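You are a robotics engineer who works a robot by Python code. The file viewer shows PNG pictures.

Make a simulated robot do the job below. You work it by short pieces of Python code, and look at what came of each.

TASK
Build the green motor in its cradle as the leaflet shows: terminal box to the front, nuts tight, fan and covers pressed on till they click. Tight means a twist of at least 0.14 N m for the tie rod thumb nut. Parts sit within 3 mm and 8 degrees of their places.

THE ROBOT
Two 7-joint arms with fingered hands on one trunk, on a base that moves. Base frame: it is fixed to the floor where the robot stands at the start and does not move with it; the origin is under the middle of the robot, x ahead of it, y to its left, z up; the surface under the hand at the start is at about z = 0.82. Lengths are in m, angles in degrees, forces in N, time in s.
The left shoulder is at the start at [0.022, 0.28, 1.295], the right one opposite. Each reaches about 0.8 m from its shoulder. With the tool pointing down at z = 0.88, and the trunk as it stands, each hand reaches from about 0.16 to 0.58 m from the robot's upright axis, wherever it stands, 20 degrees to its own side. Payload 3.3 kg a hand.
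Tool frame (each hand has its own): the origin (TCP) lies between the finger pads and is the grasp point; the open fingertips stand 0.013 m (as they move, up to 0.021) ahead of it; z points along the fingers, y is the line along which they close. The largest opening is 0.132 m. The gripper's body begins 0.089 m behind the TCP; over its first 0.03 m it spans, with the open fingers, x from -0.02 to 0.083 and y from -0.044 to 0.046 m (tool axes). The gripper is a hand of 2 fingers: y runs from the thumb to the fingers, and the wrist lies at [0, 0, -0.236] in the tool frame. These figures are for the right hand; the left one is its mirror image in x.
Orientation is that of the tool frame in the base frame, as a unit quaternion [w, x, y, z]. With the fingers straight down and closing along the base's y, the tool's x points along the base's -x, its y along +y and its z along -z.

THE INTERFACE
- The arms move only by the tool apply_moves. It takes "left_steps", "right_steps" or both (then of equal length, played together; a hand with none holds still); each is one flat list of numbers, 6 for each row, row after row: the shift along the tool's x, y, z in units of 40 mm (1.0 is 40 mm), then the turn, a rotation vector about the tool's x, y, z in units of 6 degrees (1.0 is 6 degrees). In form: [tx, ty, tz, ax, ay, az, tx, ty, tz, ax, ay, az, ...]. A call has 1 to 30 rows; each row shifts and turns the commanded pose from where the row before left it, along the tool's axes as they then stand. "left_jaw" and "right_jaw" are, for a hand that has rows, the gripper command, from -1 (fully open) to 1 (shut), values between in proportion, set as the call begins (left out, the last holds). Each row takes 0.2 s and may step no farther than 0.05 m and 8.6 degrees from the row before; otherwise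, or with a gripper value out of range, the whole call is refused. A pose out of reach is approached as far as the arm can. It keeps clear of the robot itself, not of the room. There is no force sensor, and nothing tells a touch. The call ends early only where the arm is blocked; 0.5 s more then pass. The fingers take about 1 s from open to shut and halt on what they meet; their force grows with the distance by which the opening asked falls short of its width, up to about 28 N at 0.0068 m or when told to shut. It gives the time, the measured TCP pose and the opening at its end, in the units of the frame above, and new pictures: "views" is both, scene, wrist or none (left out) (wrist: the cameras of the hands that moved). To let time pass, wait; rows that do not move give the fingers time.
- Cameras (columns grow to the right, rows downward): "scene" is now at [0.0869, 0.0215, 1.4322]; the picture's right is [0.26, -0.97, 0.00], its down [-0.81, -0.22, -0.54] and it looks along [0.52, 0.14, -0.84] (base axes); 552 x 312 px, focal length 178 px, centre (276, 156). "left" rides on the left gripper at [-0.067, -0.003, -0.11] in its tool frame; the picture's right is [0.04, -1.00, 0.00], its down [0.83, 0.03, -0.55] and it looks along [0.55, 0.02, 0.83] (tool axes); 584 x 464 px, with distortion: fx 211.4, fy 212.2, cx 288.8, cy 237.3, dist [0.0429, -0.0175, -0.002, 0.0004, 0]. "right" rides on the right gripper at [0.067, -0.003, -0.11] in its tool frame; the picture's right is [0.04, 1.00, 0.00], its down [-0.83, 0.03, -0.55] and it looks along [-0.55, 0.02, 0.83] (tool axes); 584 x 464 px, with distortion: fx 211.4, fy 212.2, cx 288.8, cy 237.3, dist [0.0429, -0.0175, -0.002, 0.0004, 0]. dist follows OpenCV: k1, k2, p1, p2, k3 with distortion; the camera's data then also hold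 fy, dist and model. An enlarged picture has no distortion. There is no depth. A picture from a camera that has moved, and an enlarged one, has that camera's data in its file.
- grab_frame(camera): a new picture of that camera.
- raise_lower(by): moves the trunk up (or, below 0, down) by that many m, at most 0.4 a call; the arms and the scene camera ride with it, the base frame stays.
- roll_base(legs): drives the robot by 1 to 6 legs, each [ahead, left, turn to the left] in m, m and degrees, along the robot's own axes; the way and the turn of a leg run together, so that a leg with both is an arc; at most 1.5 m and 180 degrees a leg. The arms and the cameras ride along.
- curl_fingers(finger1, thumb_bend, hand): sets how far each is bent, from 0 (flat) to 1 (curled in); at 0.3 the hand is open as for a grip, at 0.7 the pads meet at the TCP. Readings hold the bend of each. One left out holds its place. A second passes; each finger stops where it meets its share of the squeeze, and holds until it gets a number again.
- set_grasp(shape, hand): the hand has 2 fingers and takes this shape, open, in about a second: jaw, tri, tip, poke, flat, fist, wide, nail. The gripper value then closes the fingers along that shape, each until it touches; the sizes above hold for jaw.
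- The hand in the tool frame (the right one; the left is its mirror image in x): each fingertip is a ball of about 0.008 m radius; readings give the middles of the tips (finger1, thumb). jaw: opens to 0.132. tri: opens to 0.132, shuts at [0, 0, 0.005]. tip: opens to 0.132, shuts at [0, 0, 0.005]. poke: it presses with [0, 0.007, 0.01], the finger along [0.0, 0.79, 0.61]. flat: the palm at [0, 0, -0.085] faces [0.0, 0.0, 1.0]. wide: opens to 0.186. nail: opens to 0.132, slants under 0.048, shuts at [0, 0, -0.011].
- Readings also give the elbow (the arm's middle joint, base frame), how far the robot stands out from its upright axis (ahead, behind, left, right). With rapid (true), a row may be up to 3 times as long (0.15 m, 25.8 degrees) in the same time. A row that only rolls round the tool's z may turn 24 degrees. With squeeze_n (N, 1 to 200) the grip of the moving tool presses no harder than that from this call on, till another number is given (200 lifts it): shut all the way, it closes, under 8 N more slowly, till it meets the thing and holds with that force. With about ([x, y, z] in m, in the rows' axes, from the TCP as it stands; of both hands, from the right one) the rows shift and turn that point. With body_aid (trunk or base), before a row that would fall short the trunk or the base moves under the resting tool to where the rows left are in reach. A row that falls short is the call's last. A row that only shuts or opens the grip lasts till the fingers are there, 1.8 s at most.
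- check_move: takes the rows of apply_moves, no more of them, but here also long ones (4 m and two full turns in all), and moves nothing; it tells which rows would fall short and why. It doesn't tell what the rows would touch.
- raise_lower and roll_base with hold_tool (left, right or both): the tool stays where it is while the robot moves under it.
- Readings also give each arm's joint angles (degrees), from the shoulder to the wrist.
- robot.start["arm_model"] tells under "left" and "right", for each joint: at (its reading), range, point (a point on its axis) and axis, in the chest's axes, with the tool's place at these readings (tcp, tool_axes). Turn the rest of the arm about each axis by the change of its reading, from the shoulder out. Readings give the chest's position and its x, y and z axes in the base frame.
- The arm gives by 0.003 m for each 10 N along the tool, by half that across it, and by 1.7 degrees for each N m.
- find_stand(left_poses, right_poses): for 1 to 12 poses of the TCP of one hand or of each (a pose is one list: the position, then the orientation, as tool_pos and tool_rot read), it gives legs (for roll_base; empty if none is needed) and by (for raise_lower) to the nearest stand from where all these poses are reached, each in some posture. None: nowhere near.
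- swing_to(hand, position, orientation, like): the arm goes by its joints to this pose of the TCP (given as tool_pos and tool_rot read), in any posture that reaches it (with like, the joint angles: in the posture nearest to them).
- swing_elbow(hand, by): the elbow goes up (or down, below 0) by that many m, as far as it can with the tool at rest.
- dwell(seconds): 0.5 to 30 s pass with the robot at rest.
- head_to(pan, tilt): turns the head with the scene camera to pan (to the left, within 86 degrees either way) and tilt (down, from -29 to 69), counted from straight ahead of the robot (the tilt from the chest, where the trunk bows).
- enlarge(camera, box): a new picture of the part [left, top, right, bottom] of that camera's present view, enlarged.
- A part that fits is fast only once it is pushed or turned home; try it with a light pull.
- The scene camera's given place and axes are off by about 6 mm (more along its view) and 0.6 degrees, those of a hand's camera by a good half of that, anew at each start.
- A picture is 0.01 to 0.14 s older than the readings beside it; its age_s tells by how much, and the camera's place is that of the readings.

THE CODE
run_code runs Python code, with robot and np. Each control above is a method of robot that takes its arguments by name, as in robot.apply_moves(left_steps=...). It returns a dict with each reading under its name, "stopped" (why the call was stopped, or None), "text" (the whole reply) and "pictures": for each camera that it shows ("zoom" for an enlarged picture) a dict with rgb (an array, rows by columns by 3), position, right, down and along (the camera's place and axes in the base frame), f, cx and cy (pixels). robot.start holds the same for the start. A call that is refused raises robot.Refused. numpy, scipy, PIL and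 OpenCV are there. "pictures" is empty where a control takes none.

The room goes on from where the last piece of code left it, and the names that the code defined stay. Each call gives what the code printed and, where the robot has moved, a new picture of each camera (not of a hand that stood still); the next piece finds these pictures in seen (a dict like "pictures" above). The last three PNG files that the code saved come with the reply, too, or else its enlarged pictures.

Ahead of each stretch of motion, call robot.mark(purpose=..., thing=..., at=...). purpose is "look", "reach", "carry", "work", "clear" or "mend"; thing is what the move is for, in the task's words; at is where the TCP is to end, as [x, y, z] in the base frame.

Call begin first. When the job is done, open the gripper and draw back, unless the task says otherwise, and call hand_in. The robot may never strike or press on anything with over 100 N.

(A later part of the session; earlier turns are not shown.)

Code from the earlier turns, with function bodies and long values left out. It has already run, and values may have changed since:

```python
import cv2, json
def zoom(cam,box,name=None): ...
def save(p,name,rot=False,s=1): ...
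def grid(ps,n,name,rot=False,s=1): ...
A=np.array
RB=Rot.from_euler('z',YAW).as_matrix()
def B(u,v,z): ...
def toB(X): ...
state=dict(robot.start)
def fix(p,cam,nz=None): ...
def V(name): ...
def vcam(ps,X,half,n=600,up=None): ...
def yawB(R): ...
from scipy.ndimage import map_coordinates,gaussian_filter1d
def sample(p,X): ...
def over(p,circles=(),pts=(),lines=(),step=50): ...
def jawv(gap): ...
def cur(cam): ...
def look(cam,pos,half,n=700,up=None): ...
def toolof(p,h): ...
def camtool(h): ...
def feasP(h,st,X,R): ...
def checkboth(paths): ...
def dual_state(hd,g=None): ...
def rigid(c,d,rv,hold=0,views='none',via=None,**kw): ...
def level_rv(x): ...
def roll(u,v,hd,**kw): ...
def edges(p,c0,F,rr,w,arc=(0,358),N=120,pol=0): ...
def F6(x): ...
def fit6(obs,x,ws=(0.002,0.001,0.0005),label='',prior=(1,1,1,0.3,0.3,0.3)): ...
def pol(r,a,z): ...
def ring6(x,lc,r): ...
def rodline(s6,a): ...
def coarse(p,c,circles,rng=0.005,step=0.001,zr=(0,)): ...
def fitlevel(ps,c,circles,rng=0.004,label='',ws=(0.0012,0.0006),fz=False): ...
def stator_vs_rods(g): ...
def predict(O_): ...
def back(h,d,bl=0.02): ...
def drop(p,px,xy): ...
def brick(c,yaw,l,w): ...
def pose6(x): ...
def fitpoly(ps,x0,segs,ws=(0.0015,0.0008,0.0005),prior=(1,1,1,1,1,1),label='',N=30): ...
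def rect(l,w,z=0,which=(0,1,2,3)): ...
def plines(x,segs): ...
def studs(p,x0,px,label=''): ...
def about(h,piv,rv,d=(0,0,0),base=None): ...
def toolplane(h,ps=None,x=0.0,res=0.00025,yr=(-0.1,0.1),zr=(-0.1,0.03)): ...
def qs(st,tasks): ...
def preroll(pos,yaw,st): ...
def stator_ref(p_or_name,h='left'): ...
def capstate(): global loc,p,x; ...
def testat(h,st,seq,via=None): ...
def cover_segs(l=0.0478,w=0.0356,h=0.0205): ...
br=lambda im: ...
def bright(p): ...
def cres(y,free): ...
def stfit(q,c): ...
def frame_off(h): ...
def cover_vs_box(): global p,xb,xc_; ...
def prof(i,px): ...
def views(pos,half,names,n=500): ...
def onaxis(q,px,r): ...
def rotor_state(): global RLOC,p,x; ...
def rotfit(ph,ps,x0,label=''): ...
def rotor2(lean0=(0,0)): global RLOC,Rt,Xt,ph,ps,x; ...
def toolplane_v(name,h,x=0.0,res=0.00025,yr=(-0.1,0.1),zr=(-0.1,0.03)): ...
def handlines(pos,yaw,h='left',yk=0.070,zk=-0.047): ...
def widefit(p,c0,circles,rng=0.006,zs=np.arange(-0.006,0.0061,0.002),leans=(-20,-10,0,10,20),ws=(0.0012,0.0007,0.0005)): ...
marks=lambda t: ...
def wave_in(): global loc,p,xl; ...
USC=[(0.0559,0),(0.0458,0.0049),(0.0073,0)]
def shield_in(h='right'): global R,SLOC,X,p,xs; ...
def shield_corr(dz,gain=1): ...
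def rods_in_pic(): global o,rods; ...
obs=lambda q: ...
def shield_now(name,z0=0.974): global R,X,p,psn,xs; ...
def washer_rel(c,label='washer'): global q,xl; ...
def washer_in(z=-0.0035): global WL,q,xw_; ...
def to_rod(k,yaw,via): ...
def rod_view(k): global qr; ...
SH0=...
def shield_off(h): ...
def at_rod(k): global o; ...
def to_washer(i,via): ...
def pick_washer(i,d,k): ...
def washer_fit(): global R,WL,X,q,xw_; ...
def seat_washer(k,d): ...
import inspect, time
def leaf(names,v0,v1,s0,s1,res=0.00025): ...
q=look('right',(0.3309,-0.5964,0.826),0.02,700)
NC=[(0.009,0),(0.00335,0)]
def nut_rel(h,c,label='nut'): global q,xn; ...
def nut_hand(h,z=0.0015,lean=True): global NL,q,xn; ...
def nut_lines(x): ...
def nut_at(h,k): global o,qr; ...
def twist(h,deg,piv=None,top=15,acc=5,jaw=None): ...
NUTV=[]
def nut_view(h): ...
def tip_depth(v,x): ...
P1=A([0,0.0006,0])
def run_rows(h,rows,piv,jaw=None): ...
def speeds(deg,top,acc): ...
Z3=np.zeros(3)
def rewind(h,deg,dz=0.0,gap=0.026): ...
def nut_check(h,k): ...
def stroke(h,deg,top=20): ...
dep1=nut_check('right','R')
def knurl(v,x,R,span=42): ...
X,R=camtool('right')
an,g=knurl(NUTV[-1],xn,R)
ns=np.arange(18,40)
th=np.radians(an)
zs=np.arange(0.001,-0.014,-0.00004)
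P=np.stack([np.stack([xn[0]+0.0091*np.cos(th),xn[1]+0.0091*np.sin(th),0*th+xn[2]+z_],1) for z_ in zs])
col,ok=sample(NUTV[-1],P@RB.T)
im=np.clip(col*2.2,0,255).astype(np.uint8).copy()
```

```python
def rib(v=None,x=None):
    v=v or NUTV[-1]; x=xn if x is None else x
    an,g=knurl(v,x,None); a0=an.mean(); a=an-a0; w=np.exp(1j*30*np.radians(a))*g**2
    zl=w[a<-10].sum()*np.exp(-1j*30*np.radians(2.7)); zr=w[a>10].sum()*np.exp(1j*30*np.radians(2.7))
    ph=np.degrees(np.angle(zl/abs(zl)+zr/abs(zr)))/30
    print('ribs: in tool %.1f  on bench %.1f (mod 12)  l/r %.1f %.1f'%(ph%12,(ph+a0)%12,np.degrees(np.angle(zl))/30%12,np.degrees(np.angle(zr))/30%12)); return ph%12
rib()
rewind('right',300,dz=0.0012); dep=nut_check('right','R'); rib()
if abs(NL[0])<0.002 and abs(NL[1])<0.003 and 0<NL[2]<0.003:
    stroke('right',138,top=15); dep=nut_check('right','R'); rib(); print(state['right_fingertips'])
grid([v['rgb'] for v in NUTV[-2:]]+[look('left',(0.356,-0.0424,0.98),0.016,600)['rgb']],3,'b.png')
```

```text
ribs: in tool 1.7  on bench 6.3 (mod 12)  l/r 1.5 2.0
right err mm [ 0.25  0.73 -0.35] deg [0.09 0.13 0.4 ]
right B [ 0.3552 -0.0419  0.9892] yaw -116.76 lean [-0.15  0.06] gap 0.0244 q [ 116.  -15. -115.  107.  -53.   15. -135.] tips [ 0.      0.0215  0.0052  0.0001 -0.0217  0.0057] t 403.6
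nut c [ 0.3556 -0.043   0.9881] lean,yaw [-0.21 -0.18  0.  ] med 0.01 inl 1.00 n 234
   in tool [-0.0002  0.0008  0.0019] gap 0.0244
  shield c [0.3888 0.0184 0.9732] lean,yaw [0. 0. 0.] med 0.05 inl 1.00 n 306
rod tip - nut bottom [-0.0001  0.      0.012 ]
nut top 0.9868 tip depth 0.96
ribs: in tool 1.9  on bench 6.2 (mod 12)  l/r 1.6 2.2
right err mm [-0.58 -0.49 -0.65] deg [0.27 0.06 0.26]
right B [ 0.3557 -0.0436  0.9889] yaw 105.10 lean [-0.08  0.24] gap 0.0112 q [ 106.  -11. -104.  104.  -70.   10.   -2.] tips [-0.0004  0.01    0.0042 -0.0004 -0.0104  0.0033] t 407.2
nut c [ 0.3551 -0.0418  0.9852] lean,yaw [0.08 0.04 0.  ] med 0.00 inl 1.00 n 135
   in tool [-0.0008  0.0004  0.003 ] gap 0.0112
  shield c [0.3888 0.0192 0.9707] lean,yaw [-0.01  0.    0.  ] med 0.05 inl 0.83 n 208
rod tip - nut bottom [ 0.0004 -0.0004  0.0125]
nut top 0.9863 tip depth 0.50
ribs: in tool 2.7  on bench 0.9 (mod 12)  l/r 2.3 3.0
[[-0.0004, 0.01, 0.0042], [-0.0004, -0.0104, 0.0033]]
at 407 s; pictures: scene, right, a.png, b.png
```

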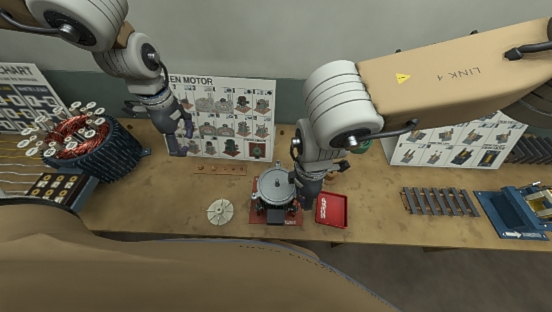

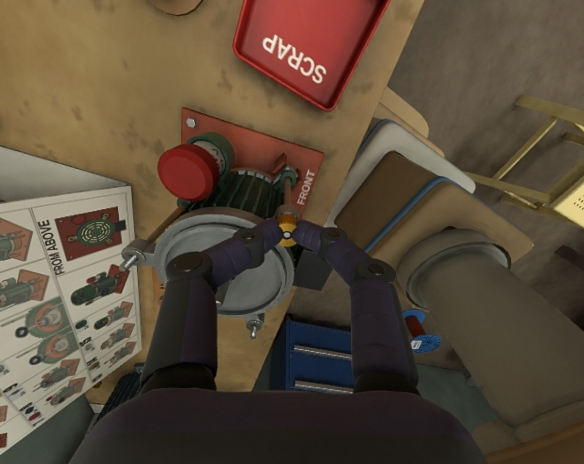

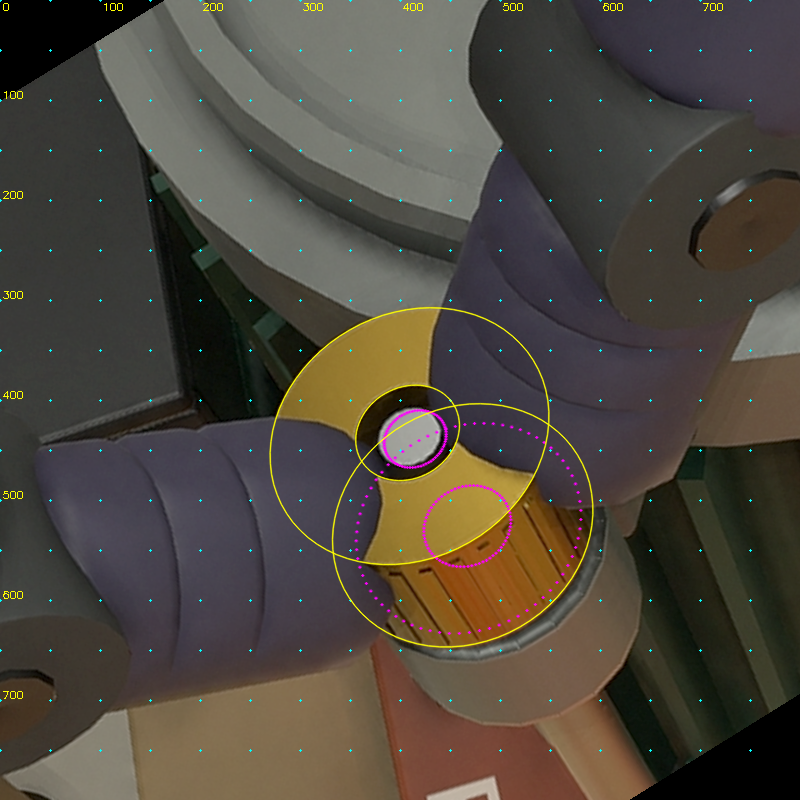

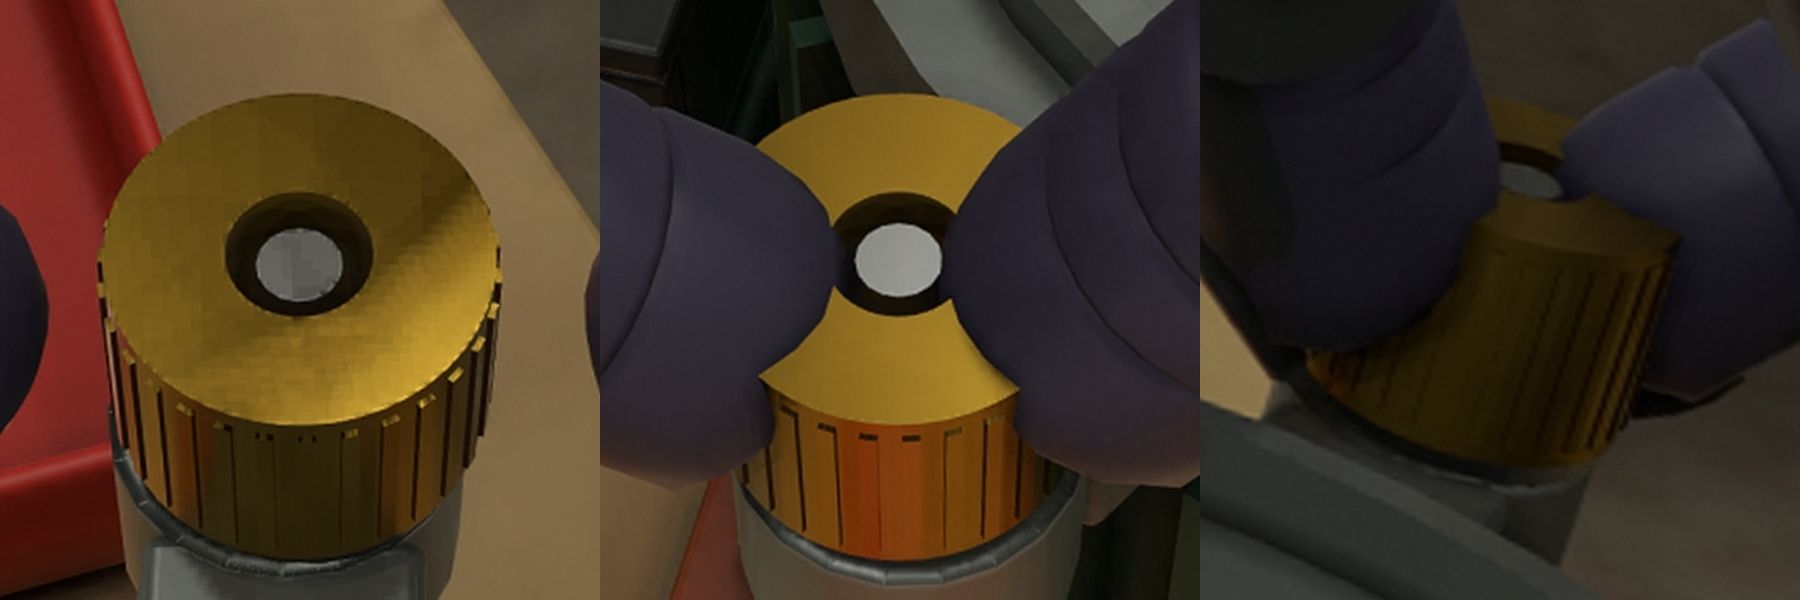

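```python
run_rows('right',[(A([0,0,0.001]),5),(A([0,0,0.001]),8),(Z3,8),(Z3,8),(Z3,8),(Z3,5)],NL*[1,1,0])
dep=nut_check('right','R'); rib(); print(state['right_fingertips'])
grid([v['rgb'] for v in NUTV[-2:]]+[look('left',(0.356,-0.0424,0.98),0.016,600)['rgb']],3,'b.png')
```

```text
right err mm [1.72 0.25 2.35] deg [0.45 0.16 0.24]
right B [ 0.3574 -0.0432  0.9899] yaw 63.08 lean [-0.19  0.42] gap 0.0113 q [ 104.  -11. -103.  104.  -71.    9.   39.] tips [-0.0004  0.01    0.0042 -0.0004 -0.0104  0.0033] t 408.8
nut c [ 0.3558 -0.0424  0.9863] lean,yaw [-0.19 -0.19 -0.  ] med 0.01 inl 1.00 n 120
   in tool [-0.0005  0.0006  0.0043] gap 0.0113
  shield c [0.3894 0.0183 0.9726] lean,yaw [-0.22 -0.44 -0.  ] med 0.04 inl 0.91 n 193
rod tip - nut bottom [ 0.0001 -0.0008  0.0132]
nut top 0.9856 tip depth 1.66
ribs: in tool 8.5  on bench 0.9 (mod 12)  l/r 7.7 9.3
[[-0.0004, 0.01, 0.0042], [-0.0004, -0.0104, 0.0033]]
at 411 s; pictures: scene, right, a.png, b.png
```

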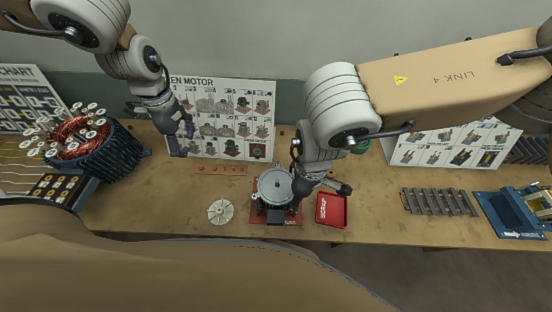

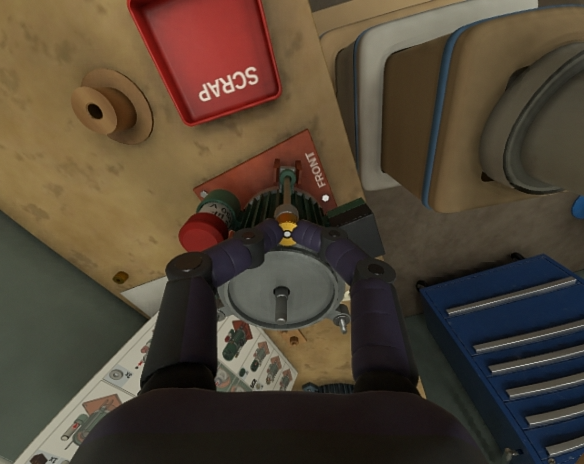

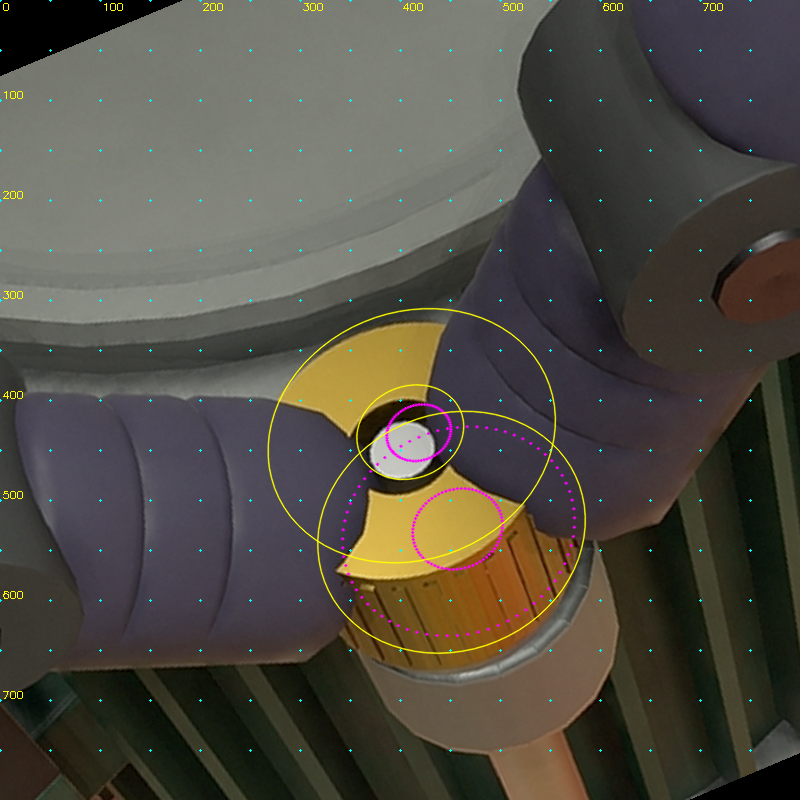

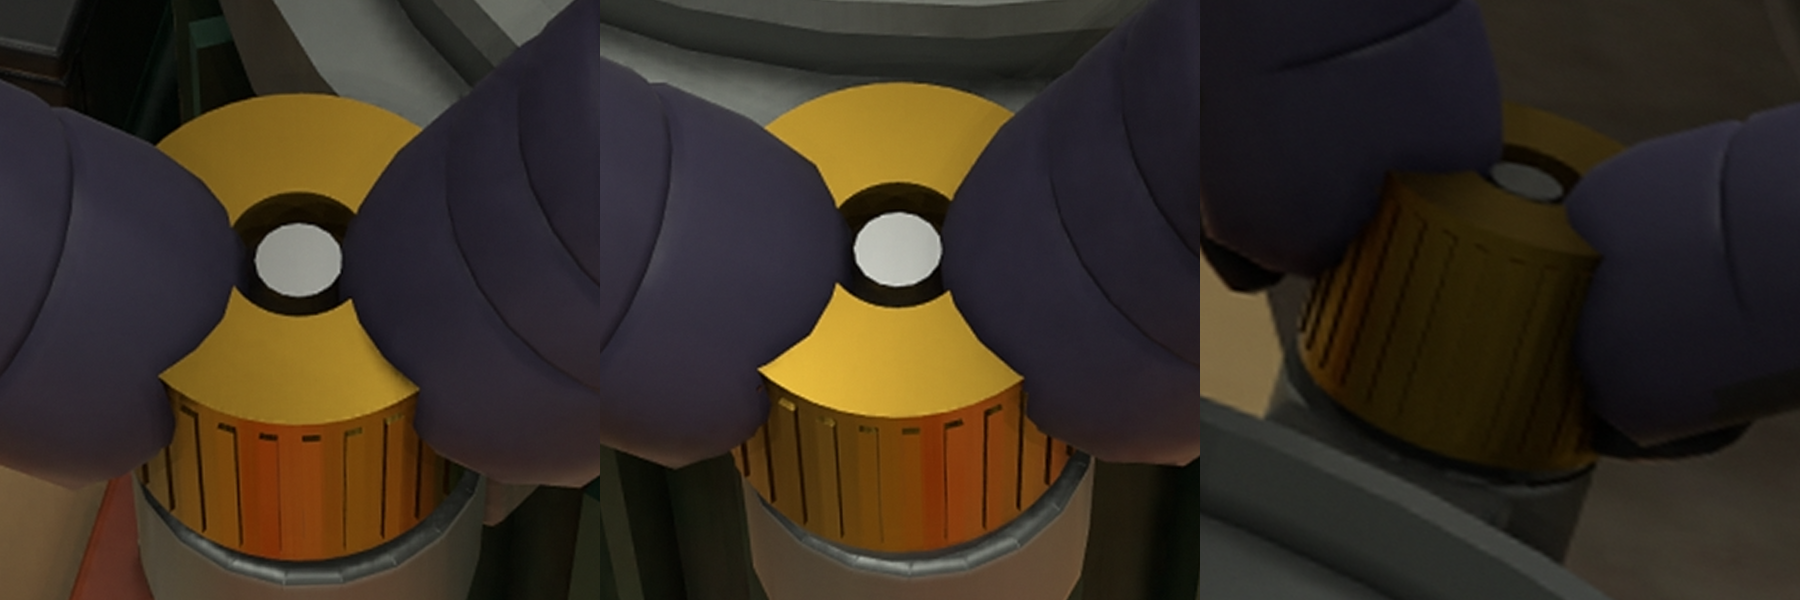

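```python
old=NUTV[-2]
dep=nut_check('right','R'); rib(); 
r=robot.grab_frame(camera='right'); print(r.get('right_fingertips'),r.get('right_finger_gap'),r['text'][:900])
grid([NUTV[-1]['rgb'],look('left',(0.356,-0.0424,0.98),0.024,600)['rgb'],look('scene',(0.356,-0.0424,0.98),0.024,600)['rgb']],3,'b.png')
```

```text
nut c [ 0.3546 -0.0429  0.9867] lean,yaw [-0.15 -0.08 -0.  ] med 0.00 inl 1.00 n 126
   in tool [-0.0006  0.0006  0.0037] gap 0.0113
  shield c [0.3878 0.018  0.973 ] lean,yaw [-0.36 -0.51 -0.  ] med 0.04 inl 0.92 n 209
rod tip - nut bottom [-0.0002 -0.0005  0.0132]
nut top 0.9856 tip depth 0.36
ribs: in tool 2.2  on bench 7.3 (mod 12)  l/r 1.8 2.6
None None taken
at 416 s; pictures: a.png, b.png
```

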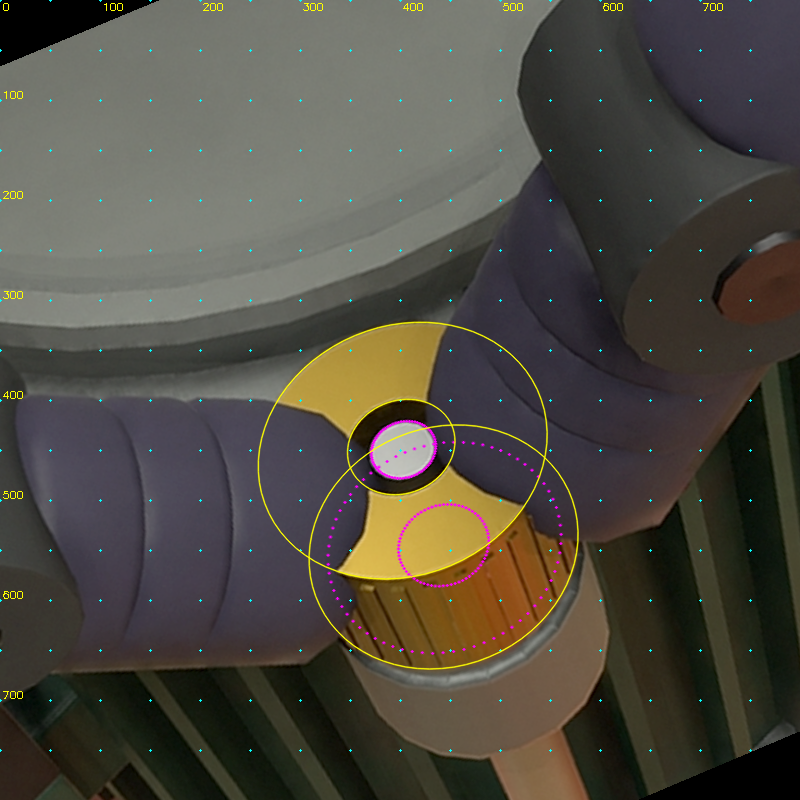

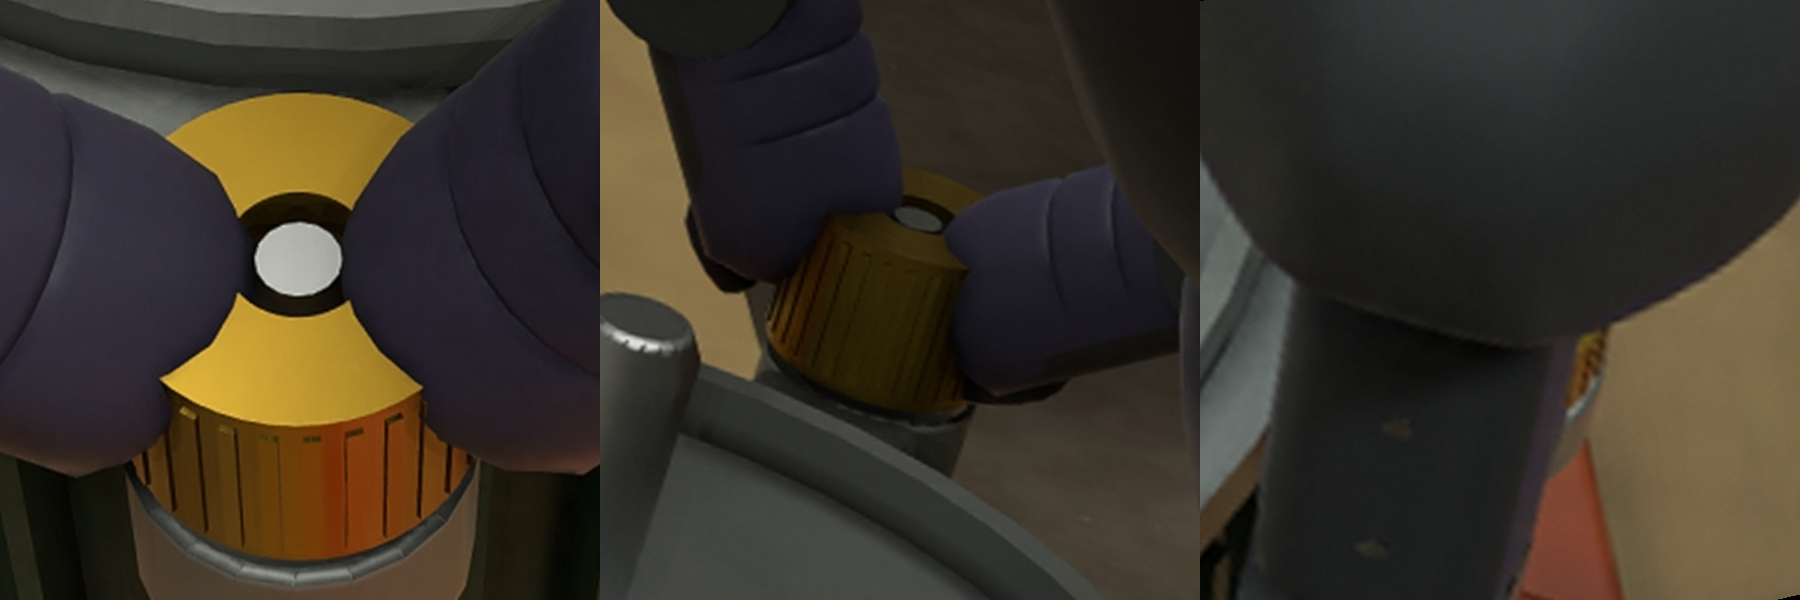

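```python
s=(NL-P1)*[1,1,0]
run_rows('right',[(Z3,0),(s*0.5,-6),(s*0.5,-8),(A([0,0,0.0007]),-8),(A([0,0,0.0007]),-8),(A([0,0,0.0007]),-6)],P1,jaw=jawv(0.025))
dep=nut_check('right','R'); rib(); print(state['right_fingertips'])
grid([NUTV[-1]['rgb'],look('left',(0.356,-0.0424,0.98),0.028,600)['rgb']],2,'b.png')
```

```text
right err mm [ 1.37 -0.51 -1.05] deg [0.12 0.22 0.24]
right B [ 0.3574 -0.043   0.9844] yaw 99.09 lean [-0.24  0.09] gap 0.0268 q [ 106.  -12. -107.  104.  -67.   10.    4.] tips [-0.0001  0.0201  0.0058  0.0002 -0.0209  0.004 ] t 420.1
nut c [ 0.3552 -0.0421  0.9869] lean,yaw [ 0.19  0.09 -0.  ] med 0.00 inl 1.00 n 232
   in tool [-0.0017  0.0013 -0.0018] gap 0.0268
  shield c [0.3886 0.0199 0.9725] lean,yaw [-0. -0.  0.] med 0.04 inl 0.95 n 179
rod tip - nut bottom [0.     0.0007 0.0125]
nut top 0.9863 tip depth -0.34
ribs: in tool 10.8  on bench 3.8 (mod 12)  l/r 10.7 10.8
[[-0.0001, 0.0201, 0.0058], [0.0002, -0.0209, 0.004]]
at 423 s; pictures: scene, right, a.png, b.png
```

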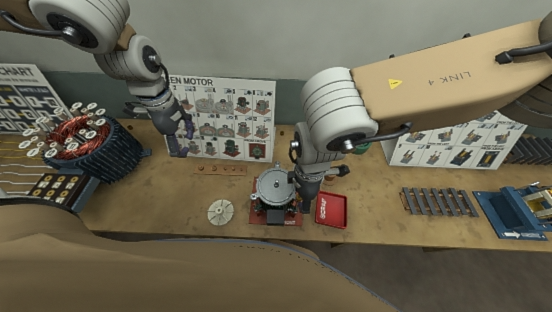

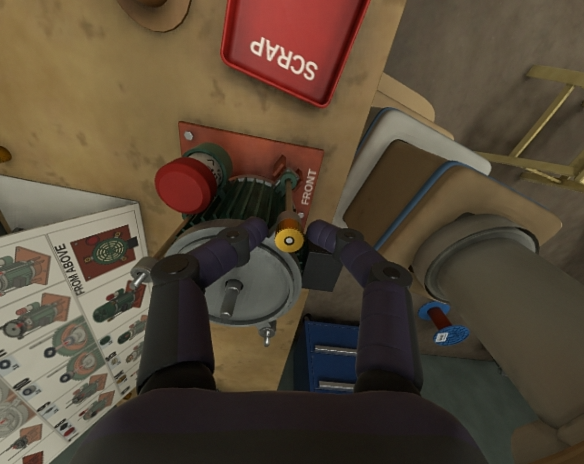

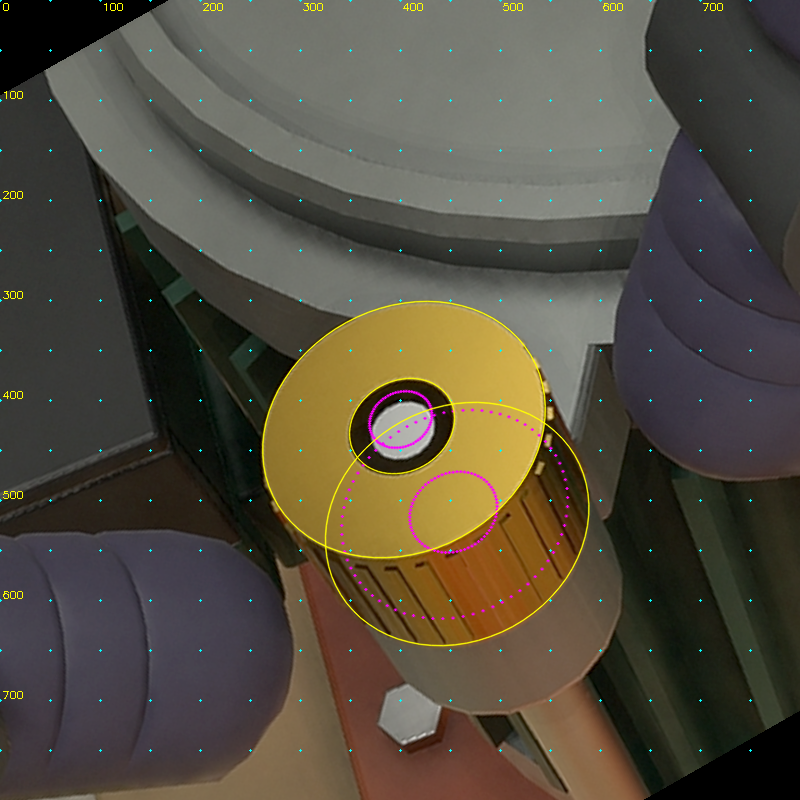

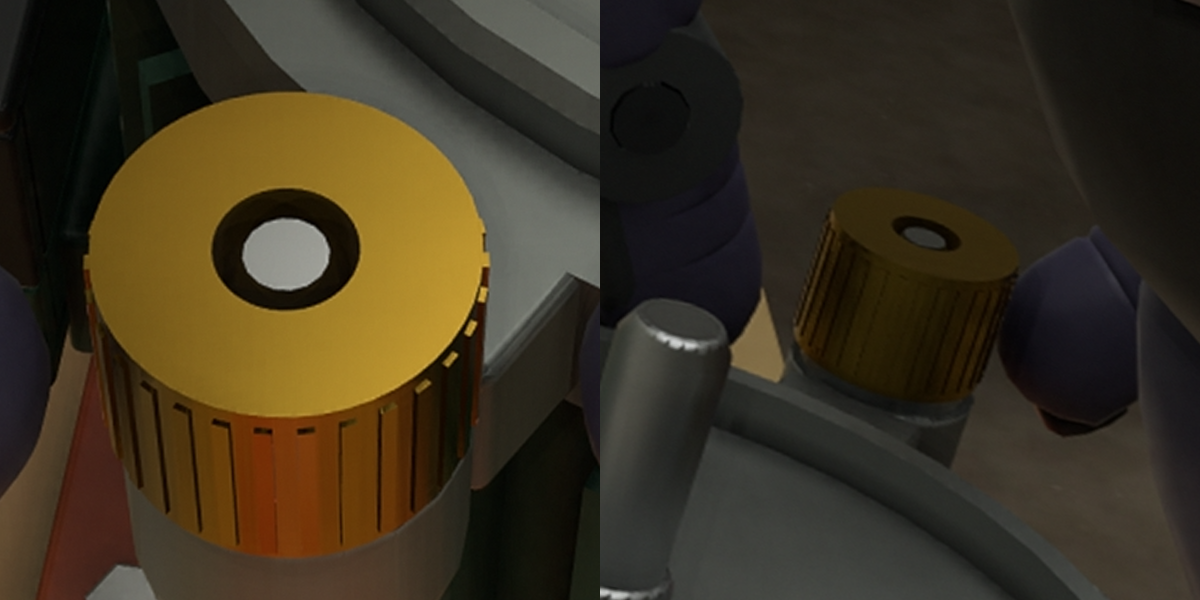

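```python
ims=[]
for i in range(2):
    a=zoom('right',[240,190,340,270]); b=zoom('left',[150,250,330,390]); ims.append((a,b)); time.sleep(0.3)
def dif(a,b): return np.clip(128+4*(a['rgb'].astype(int)-b['rgb']),0,255).astype(np.uint8)
print(ims[0][0]['position'],ims[1][0]['position'])
save(np.concatenate([ims[1][0]['rgb'],dif(ims[0][0],ims[1][0])],1),'a.png'); save(np.concatenate([ims[1][1]['rgb'],dif(ims[0][1],ims[1][1])],1),'b.png')
```

```text
[ 0.3858 -0.0101  1.0949] [ 0.3858 -0.0101  1.0949]
at 425 s; pictures: a.png, b.png
```

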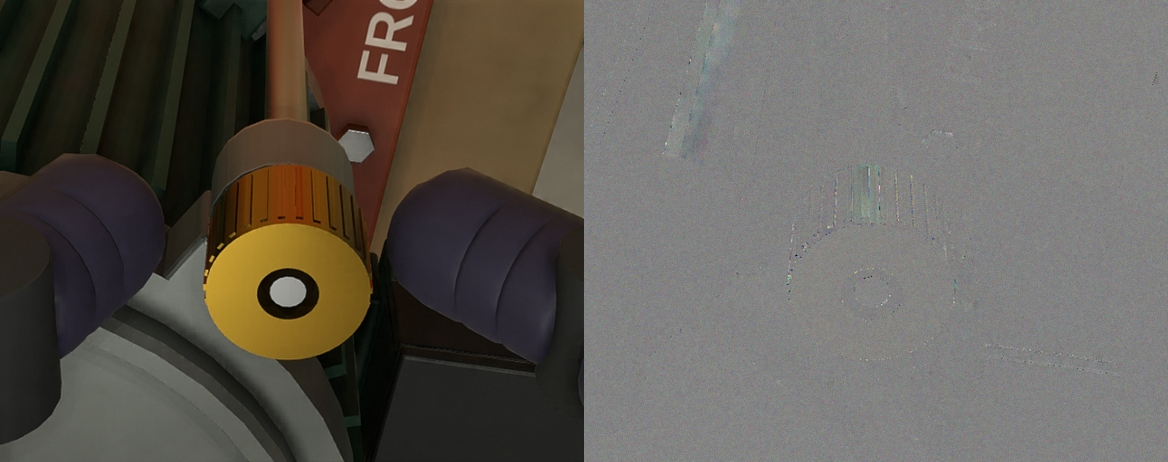

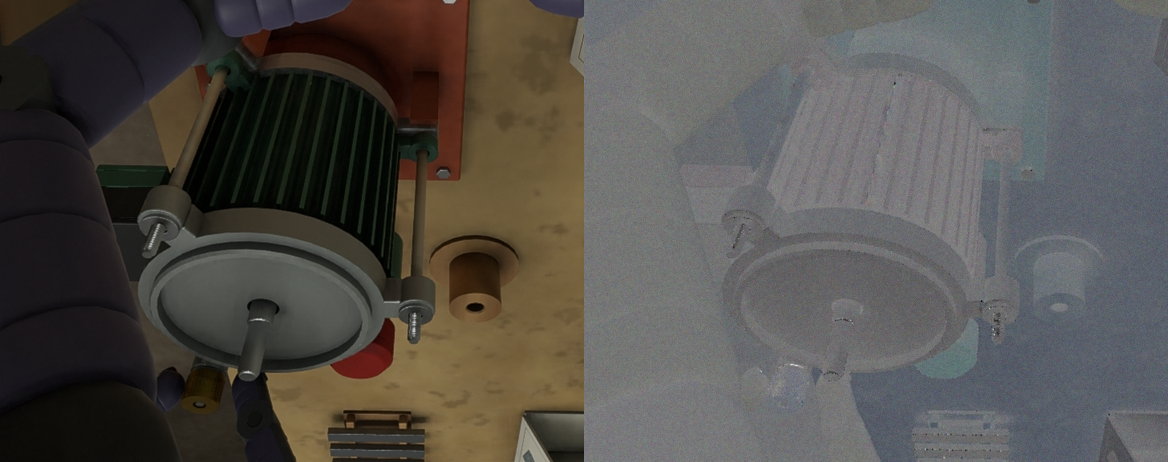

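```python
def nut_one(h,quiet=False,z=0.001):
    """everything from one enlarged picture"""
    global xn,NL,q
    raw=zoom(h,[256,206,322,264]); X,R=toolof(raw,h); X=toB(X); pf=fix(raw,h)
    t=A(state[h+'_fingertips']); c=X+toB(R@A([0,t[:,1].mean(),z]))
    q=vcam([pf],B(*c),0.017,700); c=coarse(q,c,NC,rng=0.004,step=0.0005)
    xn=fit6([(q,(0,0,0),0.009),(q,(0,0,0),0.00335)],np.r_[c,0,0,0],ws=(0.001,0.0005,0.0003),label='nut',prior=(1,1,1,1e-3,1e-3,1e-6))
    NL=R.T@RB@(xn[:3]-X)
    v=vcam([pf],B(*(xn[:3]-[0,0,0.004])),0.014,600,up=R@A([-1,0,-1.]) if h=='right' else R@A([1,0,-1.])); NUTV.append(v)
    dep=tip_depth(v,xn); print('   in tool',NL,'gap',state[h+'_finger_gap'],'depth %.2f'%(dep*1e3),'yaw %.1f'%yawB(R)); rib(v,xn); return dep
print(np.round(toolof(zoom('right',[256,206,322,264]),'right')[0]-toolof(cur('right'),'right')[0],4))
for i in range(3): nut_one('right'); time.sleep(0.5)
save(NUTV[-1]['rgb'],'a.png')
```

```text
[0. 0. 0.]
nut c [ 0.3543 -0.0415  0.9867] lean,yaw [0.01 0.01 0.  ] med 0.01 inl 1.00 n 234
   in tool [-0.002   0.0021 -0.0017] gap 0.0268 depth 0.42 yaw 99.0
ribs: in tool 3.9  on bench 9.6 (mod 12)  l/r 3.6 4.3
nut c [ 0.3543 -0.0415  0.9867] lean,yaw [0.01 0.01 0.  ] med 0.01 inl 1.00 n 233
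   in tool [-0.002   0.0021 -0.0017] gap 0.0268 depth 0.42 yaw 99.0
ribs: in tool 4.2  on bench 9.9 (mod 12)  l/r 3.8 4.5
nut c [ 0.3543 -0.0415  0.9867] lean,yaw [0.01 0.01 0.  ] med 0.01 inl 1.00 n 233
   in tool [-0.002   0.002  -0.0017] gap 0.0268 depth 0.42 yaw 99.0
ribs: in tool 4.0  on bench 9.6 (mod 12)  l/r 3.6 4.3
at 430 s; pictures: a.png
```

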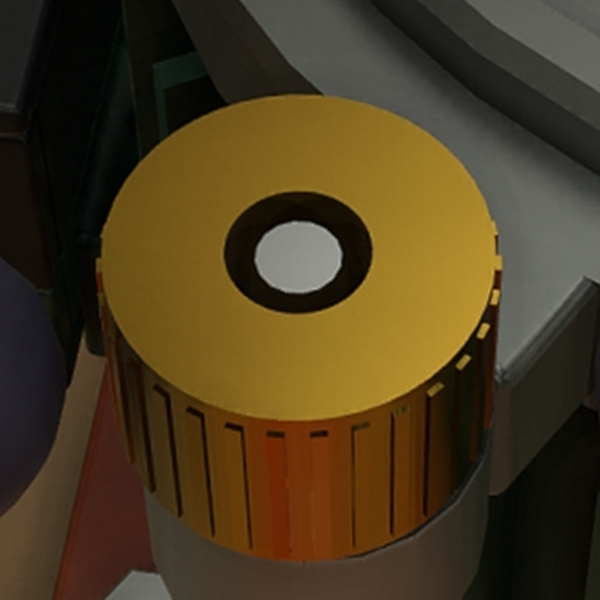

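```python
s=(NL-P1)*[1,1,0]+[0,0,-0.0007]
run_rows('right',[(s,0),(Z3,0),(Z3,0),(Z3,0),(Z3,0)],P1,jaw=1); nut_one('right'); print(state['right_fingertips'])
run_rows('right',[(Z3,4),(Z3,7),(Z3,8),(Z3,7),(Z3,4)],NL*[1,1,0]); nut_one('right'); print(state['right_fingertips'])
grid([v['rgb'] for v in NUTV[-2:]]+[look('left',(0.356,-0.0424,0.98),0.022,600)['rgb']],3,'b.png')
```

```text
right err mm [0.87 1.47 0.35] deg [0.2  0.13 0.09]
right B [ 0.3551 -0.0393  0.9865] yaw 98.93 lean [-0.15  0.17] gap 0.0027 q [ 106.  -12. -106.  104.  -67.   10.    5.] tips [-0.0006  0.0137  0.007   0.0002 -0.0118  0.0057] t 433.5
nut c [ 0.3528 -0.0426  0.9859] lean,yaw [0.   0.01 0.  ] med 0.01 inl 1.00 n 224
   in tool [0.0011 0.0011 0.0016] gap 0.0027 depth 0.38 yaw 99.1
ribs: in tool 6.6  on bench 11.7 (mod 12)  l/r 6.2 7.0
[[-0.0006, 0.0137, 0.007], [0.0002, -0.0118, 0.0057]]
right err mm [ 0.71 -0.59  1.25] deg [0.08 0.13 0.42]
right B [ 0.3554 -0.042   0.9874] yaw 69.26 lean [-0.15  0.05] gap 0.0081 q [ 105.  -12. -104.  104.  -70.   10.   34.] tips [-0.0002  0.0106  0.0041  0.0001 -0.0097  0.0027] t 435.6
nut c [ 0.3553 -0.042   0.9864] lean,yaw [-0.01  0.   -0.  ] med 0.01 inl 1.00 n 191
   in tool [0.0002 0.0006 0.0008] gap 0.0081 depth 0.28 yaw 69.2
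ribs: in tool 6.8  on bench 5.4 (mod 12)  l/r 6.4 7.1
[[-0.0002, 0.0106, 0.0041], [0.0001, -0.0097, 0.0027]]
at 436 s; pictures: scene, right, b.png
```

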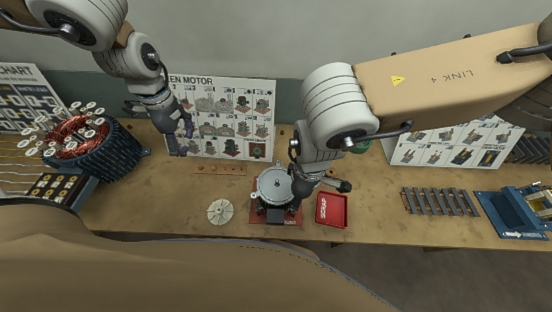

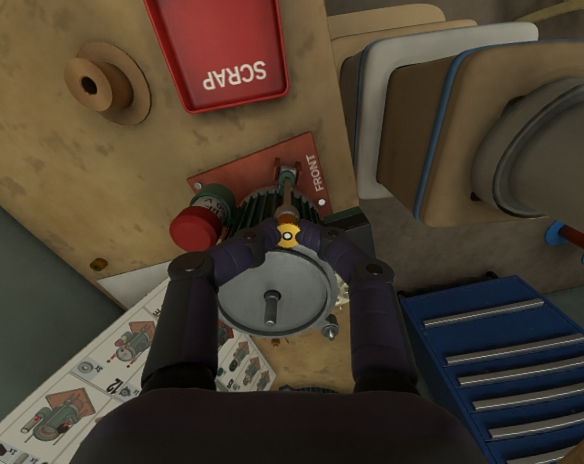

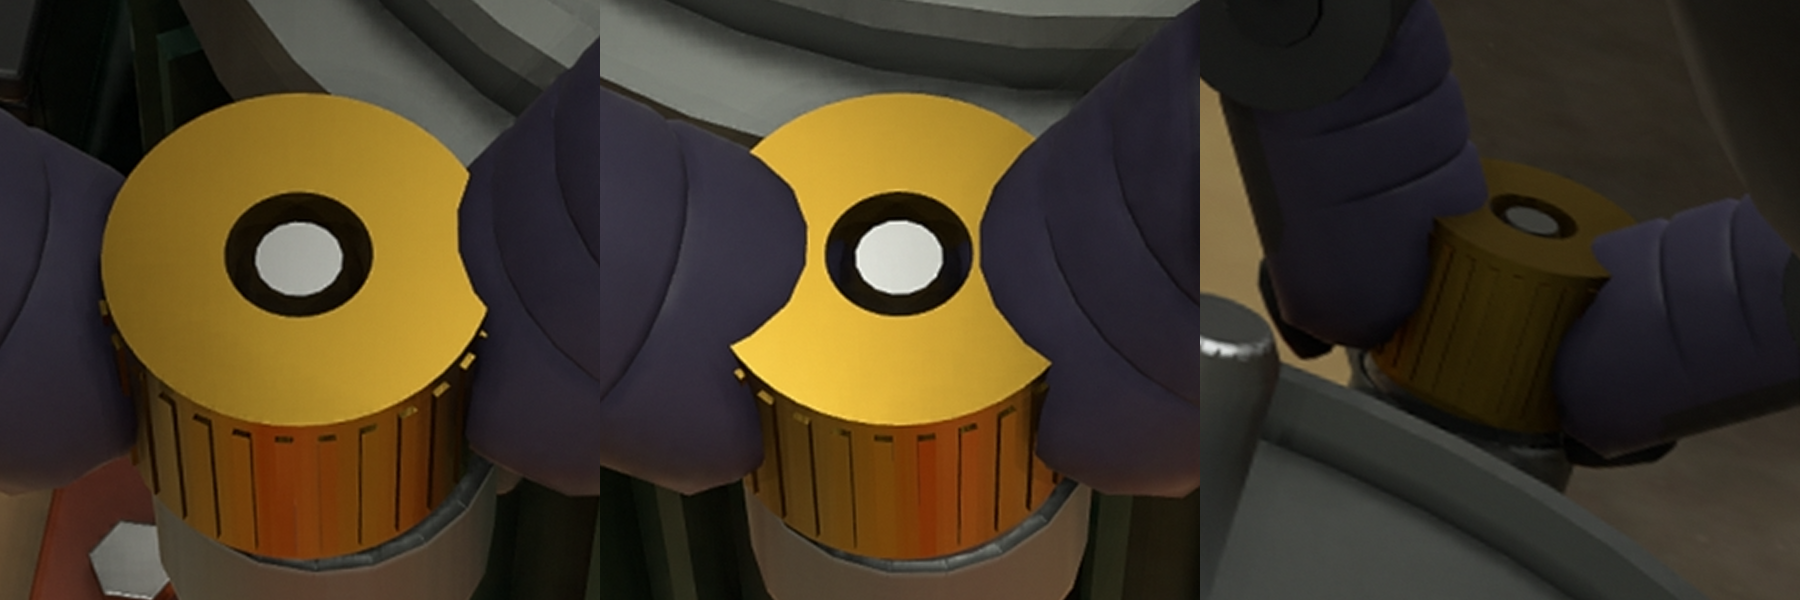

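```python
run_rows('right',[(Z3,4),(Z3,8),(Z3,9),(Z3,9),(Z3,8),(Z3,4)],NL*[1,1,0]); nut_one('right'); print(state['right_fingertips'])
grid([v['rgb'] for v in NUTV[-2:]]+[look('left',(0.356,-0.0424,0.98),0.016,600)['rgb']],3,'b.png')
```

```text
right err mm [ 1.19 -0.47  1.65] deg [0.36 0.13 0.46]
right B [ 0.3558 -0.0423  0.9878] yaw 27.30 lean [-0.15  0.33] gap 0.0092 q [ 106.  -12. -105.  104.  -68.   10.   76.] tips [-0.0002  0.0106  0.0041  0.0001 -0.0097  0.0027] t 440.2
nut c [ 0.3548 -0.0403  0.9865] lean,yaw [ 0.  0. -0.] med 0.01 inl 1.00 n 171
   in tool [0.0002 0.0005 0.0014] gap 0.0092 depth 0.18 yaw 27.3
ribs: in tool 6.0  on bench 11.3 (mod 12)  l/r 5.6 6.4
[[-0.0002, 0.0106, 0.0041], [0.0001, -0.0097, 0.0027]]
at 441 s; pictures: scene, right, b.png
```

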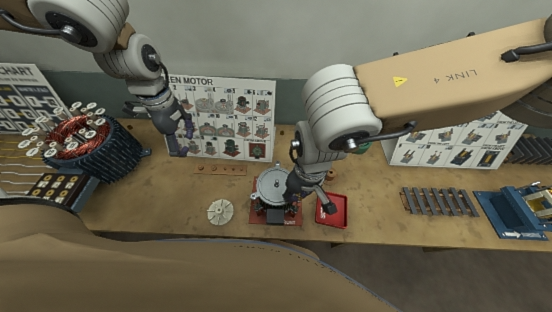

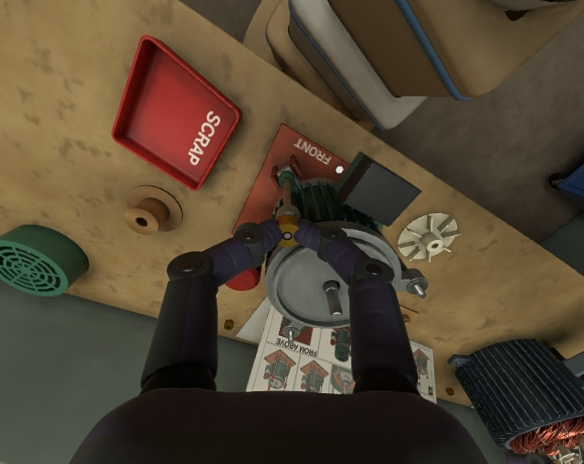

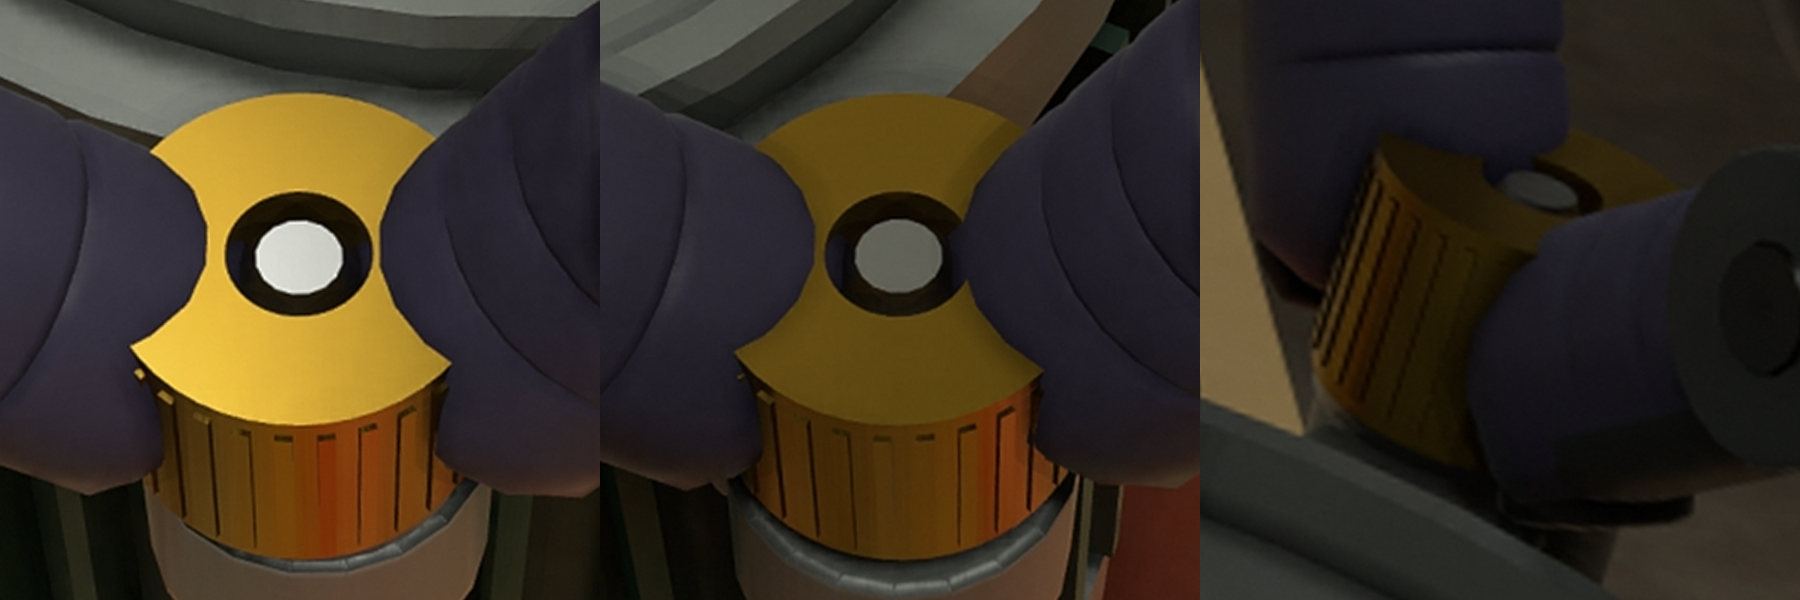

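```python
s=(NL-P1)*[1,1,0]
run_rows('right',[(Z3,0),(s+[0,0,0.0006],-8)]+[(Z3,-a) for a in (16,20,18,10)],P1,jaw=jawv(0.025)); nut_one('right',z=-0.001)
if abs(NL[0])<0.003 and abs(NL[1])<0.003 and -0.003<NL[2]<0.001:
    s=(NL-P1)*[0.6,0.6,0]
    run_rows('right',[(s,0)]+[(Z3,0)]*5+[(Z3,a) for a in (5,9,12,13,12,10,5)],P1,jaw=1); nut_one('right'); print(state['right_fingertips'])
grid([v['rgb'] for v in NUTV[-2:]]+[look('left',(0.356,-0.0424,0.98),0.016,600)['rgb']],3,'b.png')
```

```text
right err mm [ 0.27 -3.15 -1.65] deg [-0.12  0.15  0.5 ]
right B [ 0.3551 -0.0445  0.9839] yaw 99.34 lean [-0.17 -0.15] gap 0.0247 q [ 113.  -14. -112.  106.  -58.   14.    8.] tips [ 0.0004  0.0192  0.0046 -0.0001 -0.0212  0.0042] t 445.3
nut c [ 0.3543 -0.0408  0.9862] lean,yaw [ 0.01  0.01 -0.  ] med 0.01 inl 1.00 n 235
   in tool [-0.0018 -0.0001 -0.002 ] gap 0.0247 depth 0.18 yaw 99.5
ribs: in tool 7.0  on bench 11.6 (mod 12)  l/r 6.7 7.4
right err mm [ 0.87 -1.04  0.15] deg [0.13 0.11 0.42]
right B [ 0.3557 -0.0419  0.9857] yaw 33.26 lean [-0.13  0.09] gap 0.0039 q [ 106.  -12. -106.  104.  -68.   10.   71.] tips [-0.0001  0.0091  0.0051 -0.0002 -0.0109  0.0038] t 449.0
nut c [ 0.3543 -0.0407  0.9856] lean,yaw [0.01 0.01 0.  ] med 0.01 inl 0.98 n 200
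   in tool [-0.0002  0.0003  0.0007] gap 0.0039 depth -0.06 yaw 33.3
ribs: in tool 0.5  on bench 11.2 (mod 12)  l/r 0.2 0.9
[[-0.0001, 0.0091, 0.0051], [-0.0002, -0.0109, 0.0038]]
at 450 s; pictures: scene, right, b.png
```

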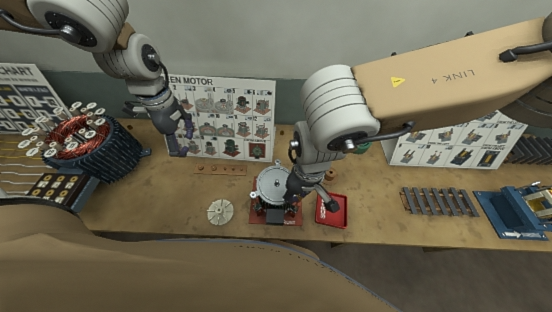

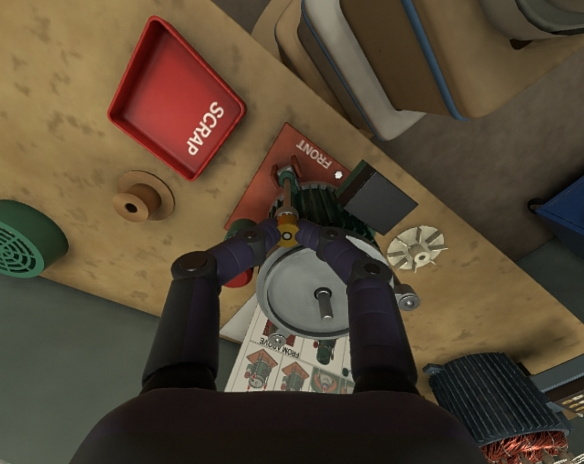

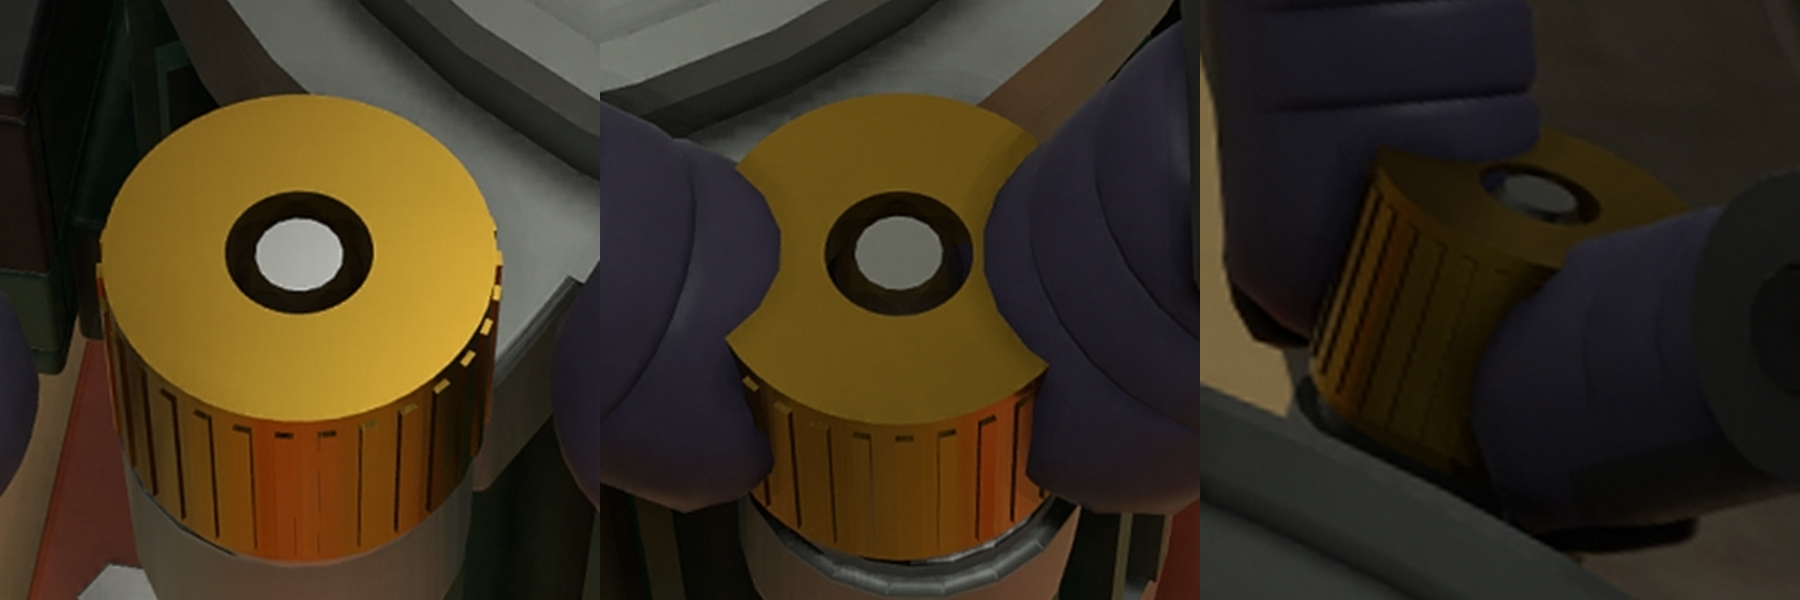

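```python
c=(0.385,0.0,0.96)
a=vcam(V('x0_left'),B(*c),0.085,900); b=look('left',c,0.085,900)
save(np.concatenate([over(a),over(b)],1),'a.png')
for p_ in (a,b): fit6([(p_,(0,0,dz),rr) for rr,dz in USC],np.r_[SH0,0,0,0],ws=(0.002,0.001,0.0005),label='shield',prior=(1,1,1,1,1,1e-6))
save(over(look('right',(0.356,-0.0424,0.975),0.02,800)),'b.png')
```

```text
shield c [0.3892 0.0191 0.9721] lean,yaw [ 0.01 -0.02  0.  ] med 0.06 inl 0.99 n 229
shield c [0.3924 0.0294 0.9782] lean,yaw [-0.39 -2.65  0.  ] med 0.20 inl 0.63 n 191
at 454 s; pictures: a.png, b.png
```

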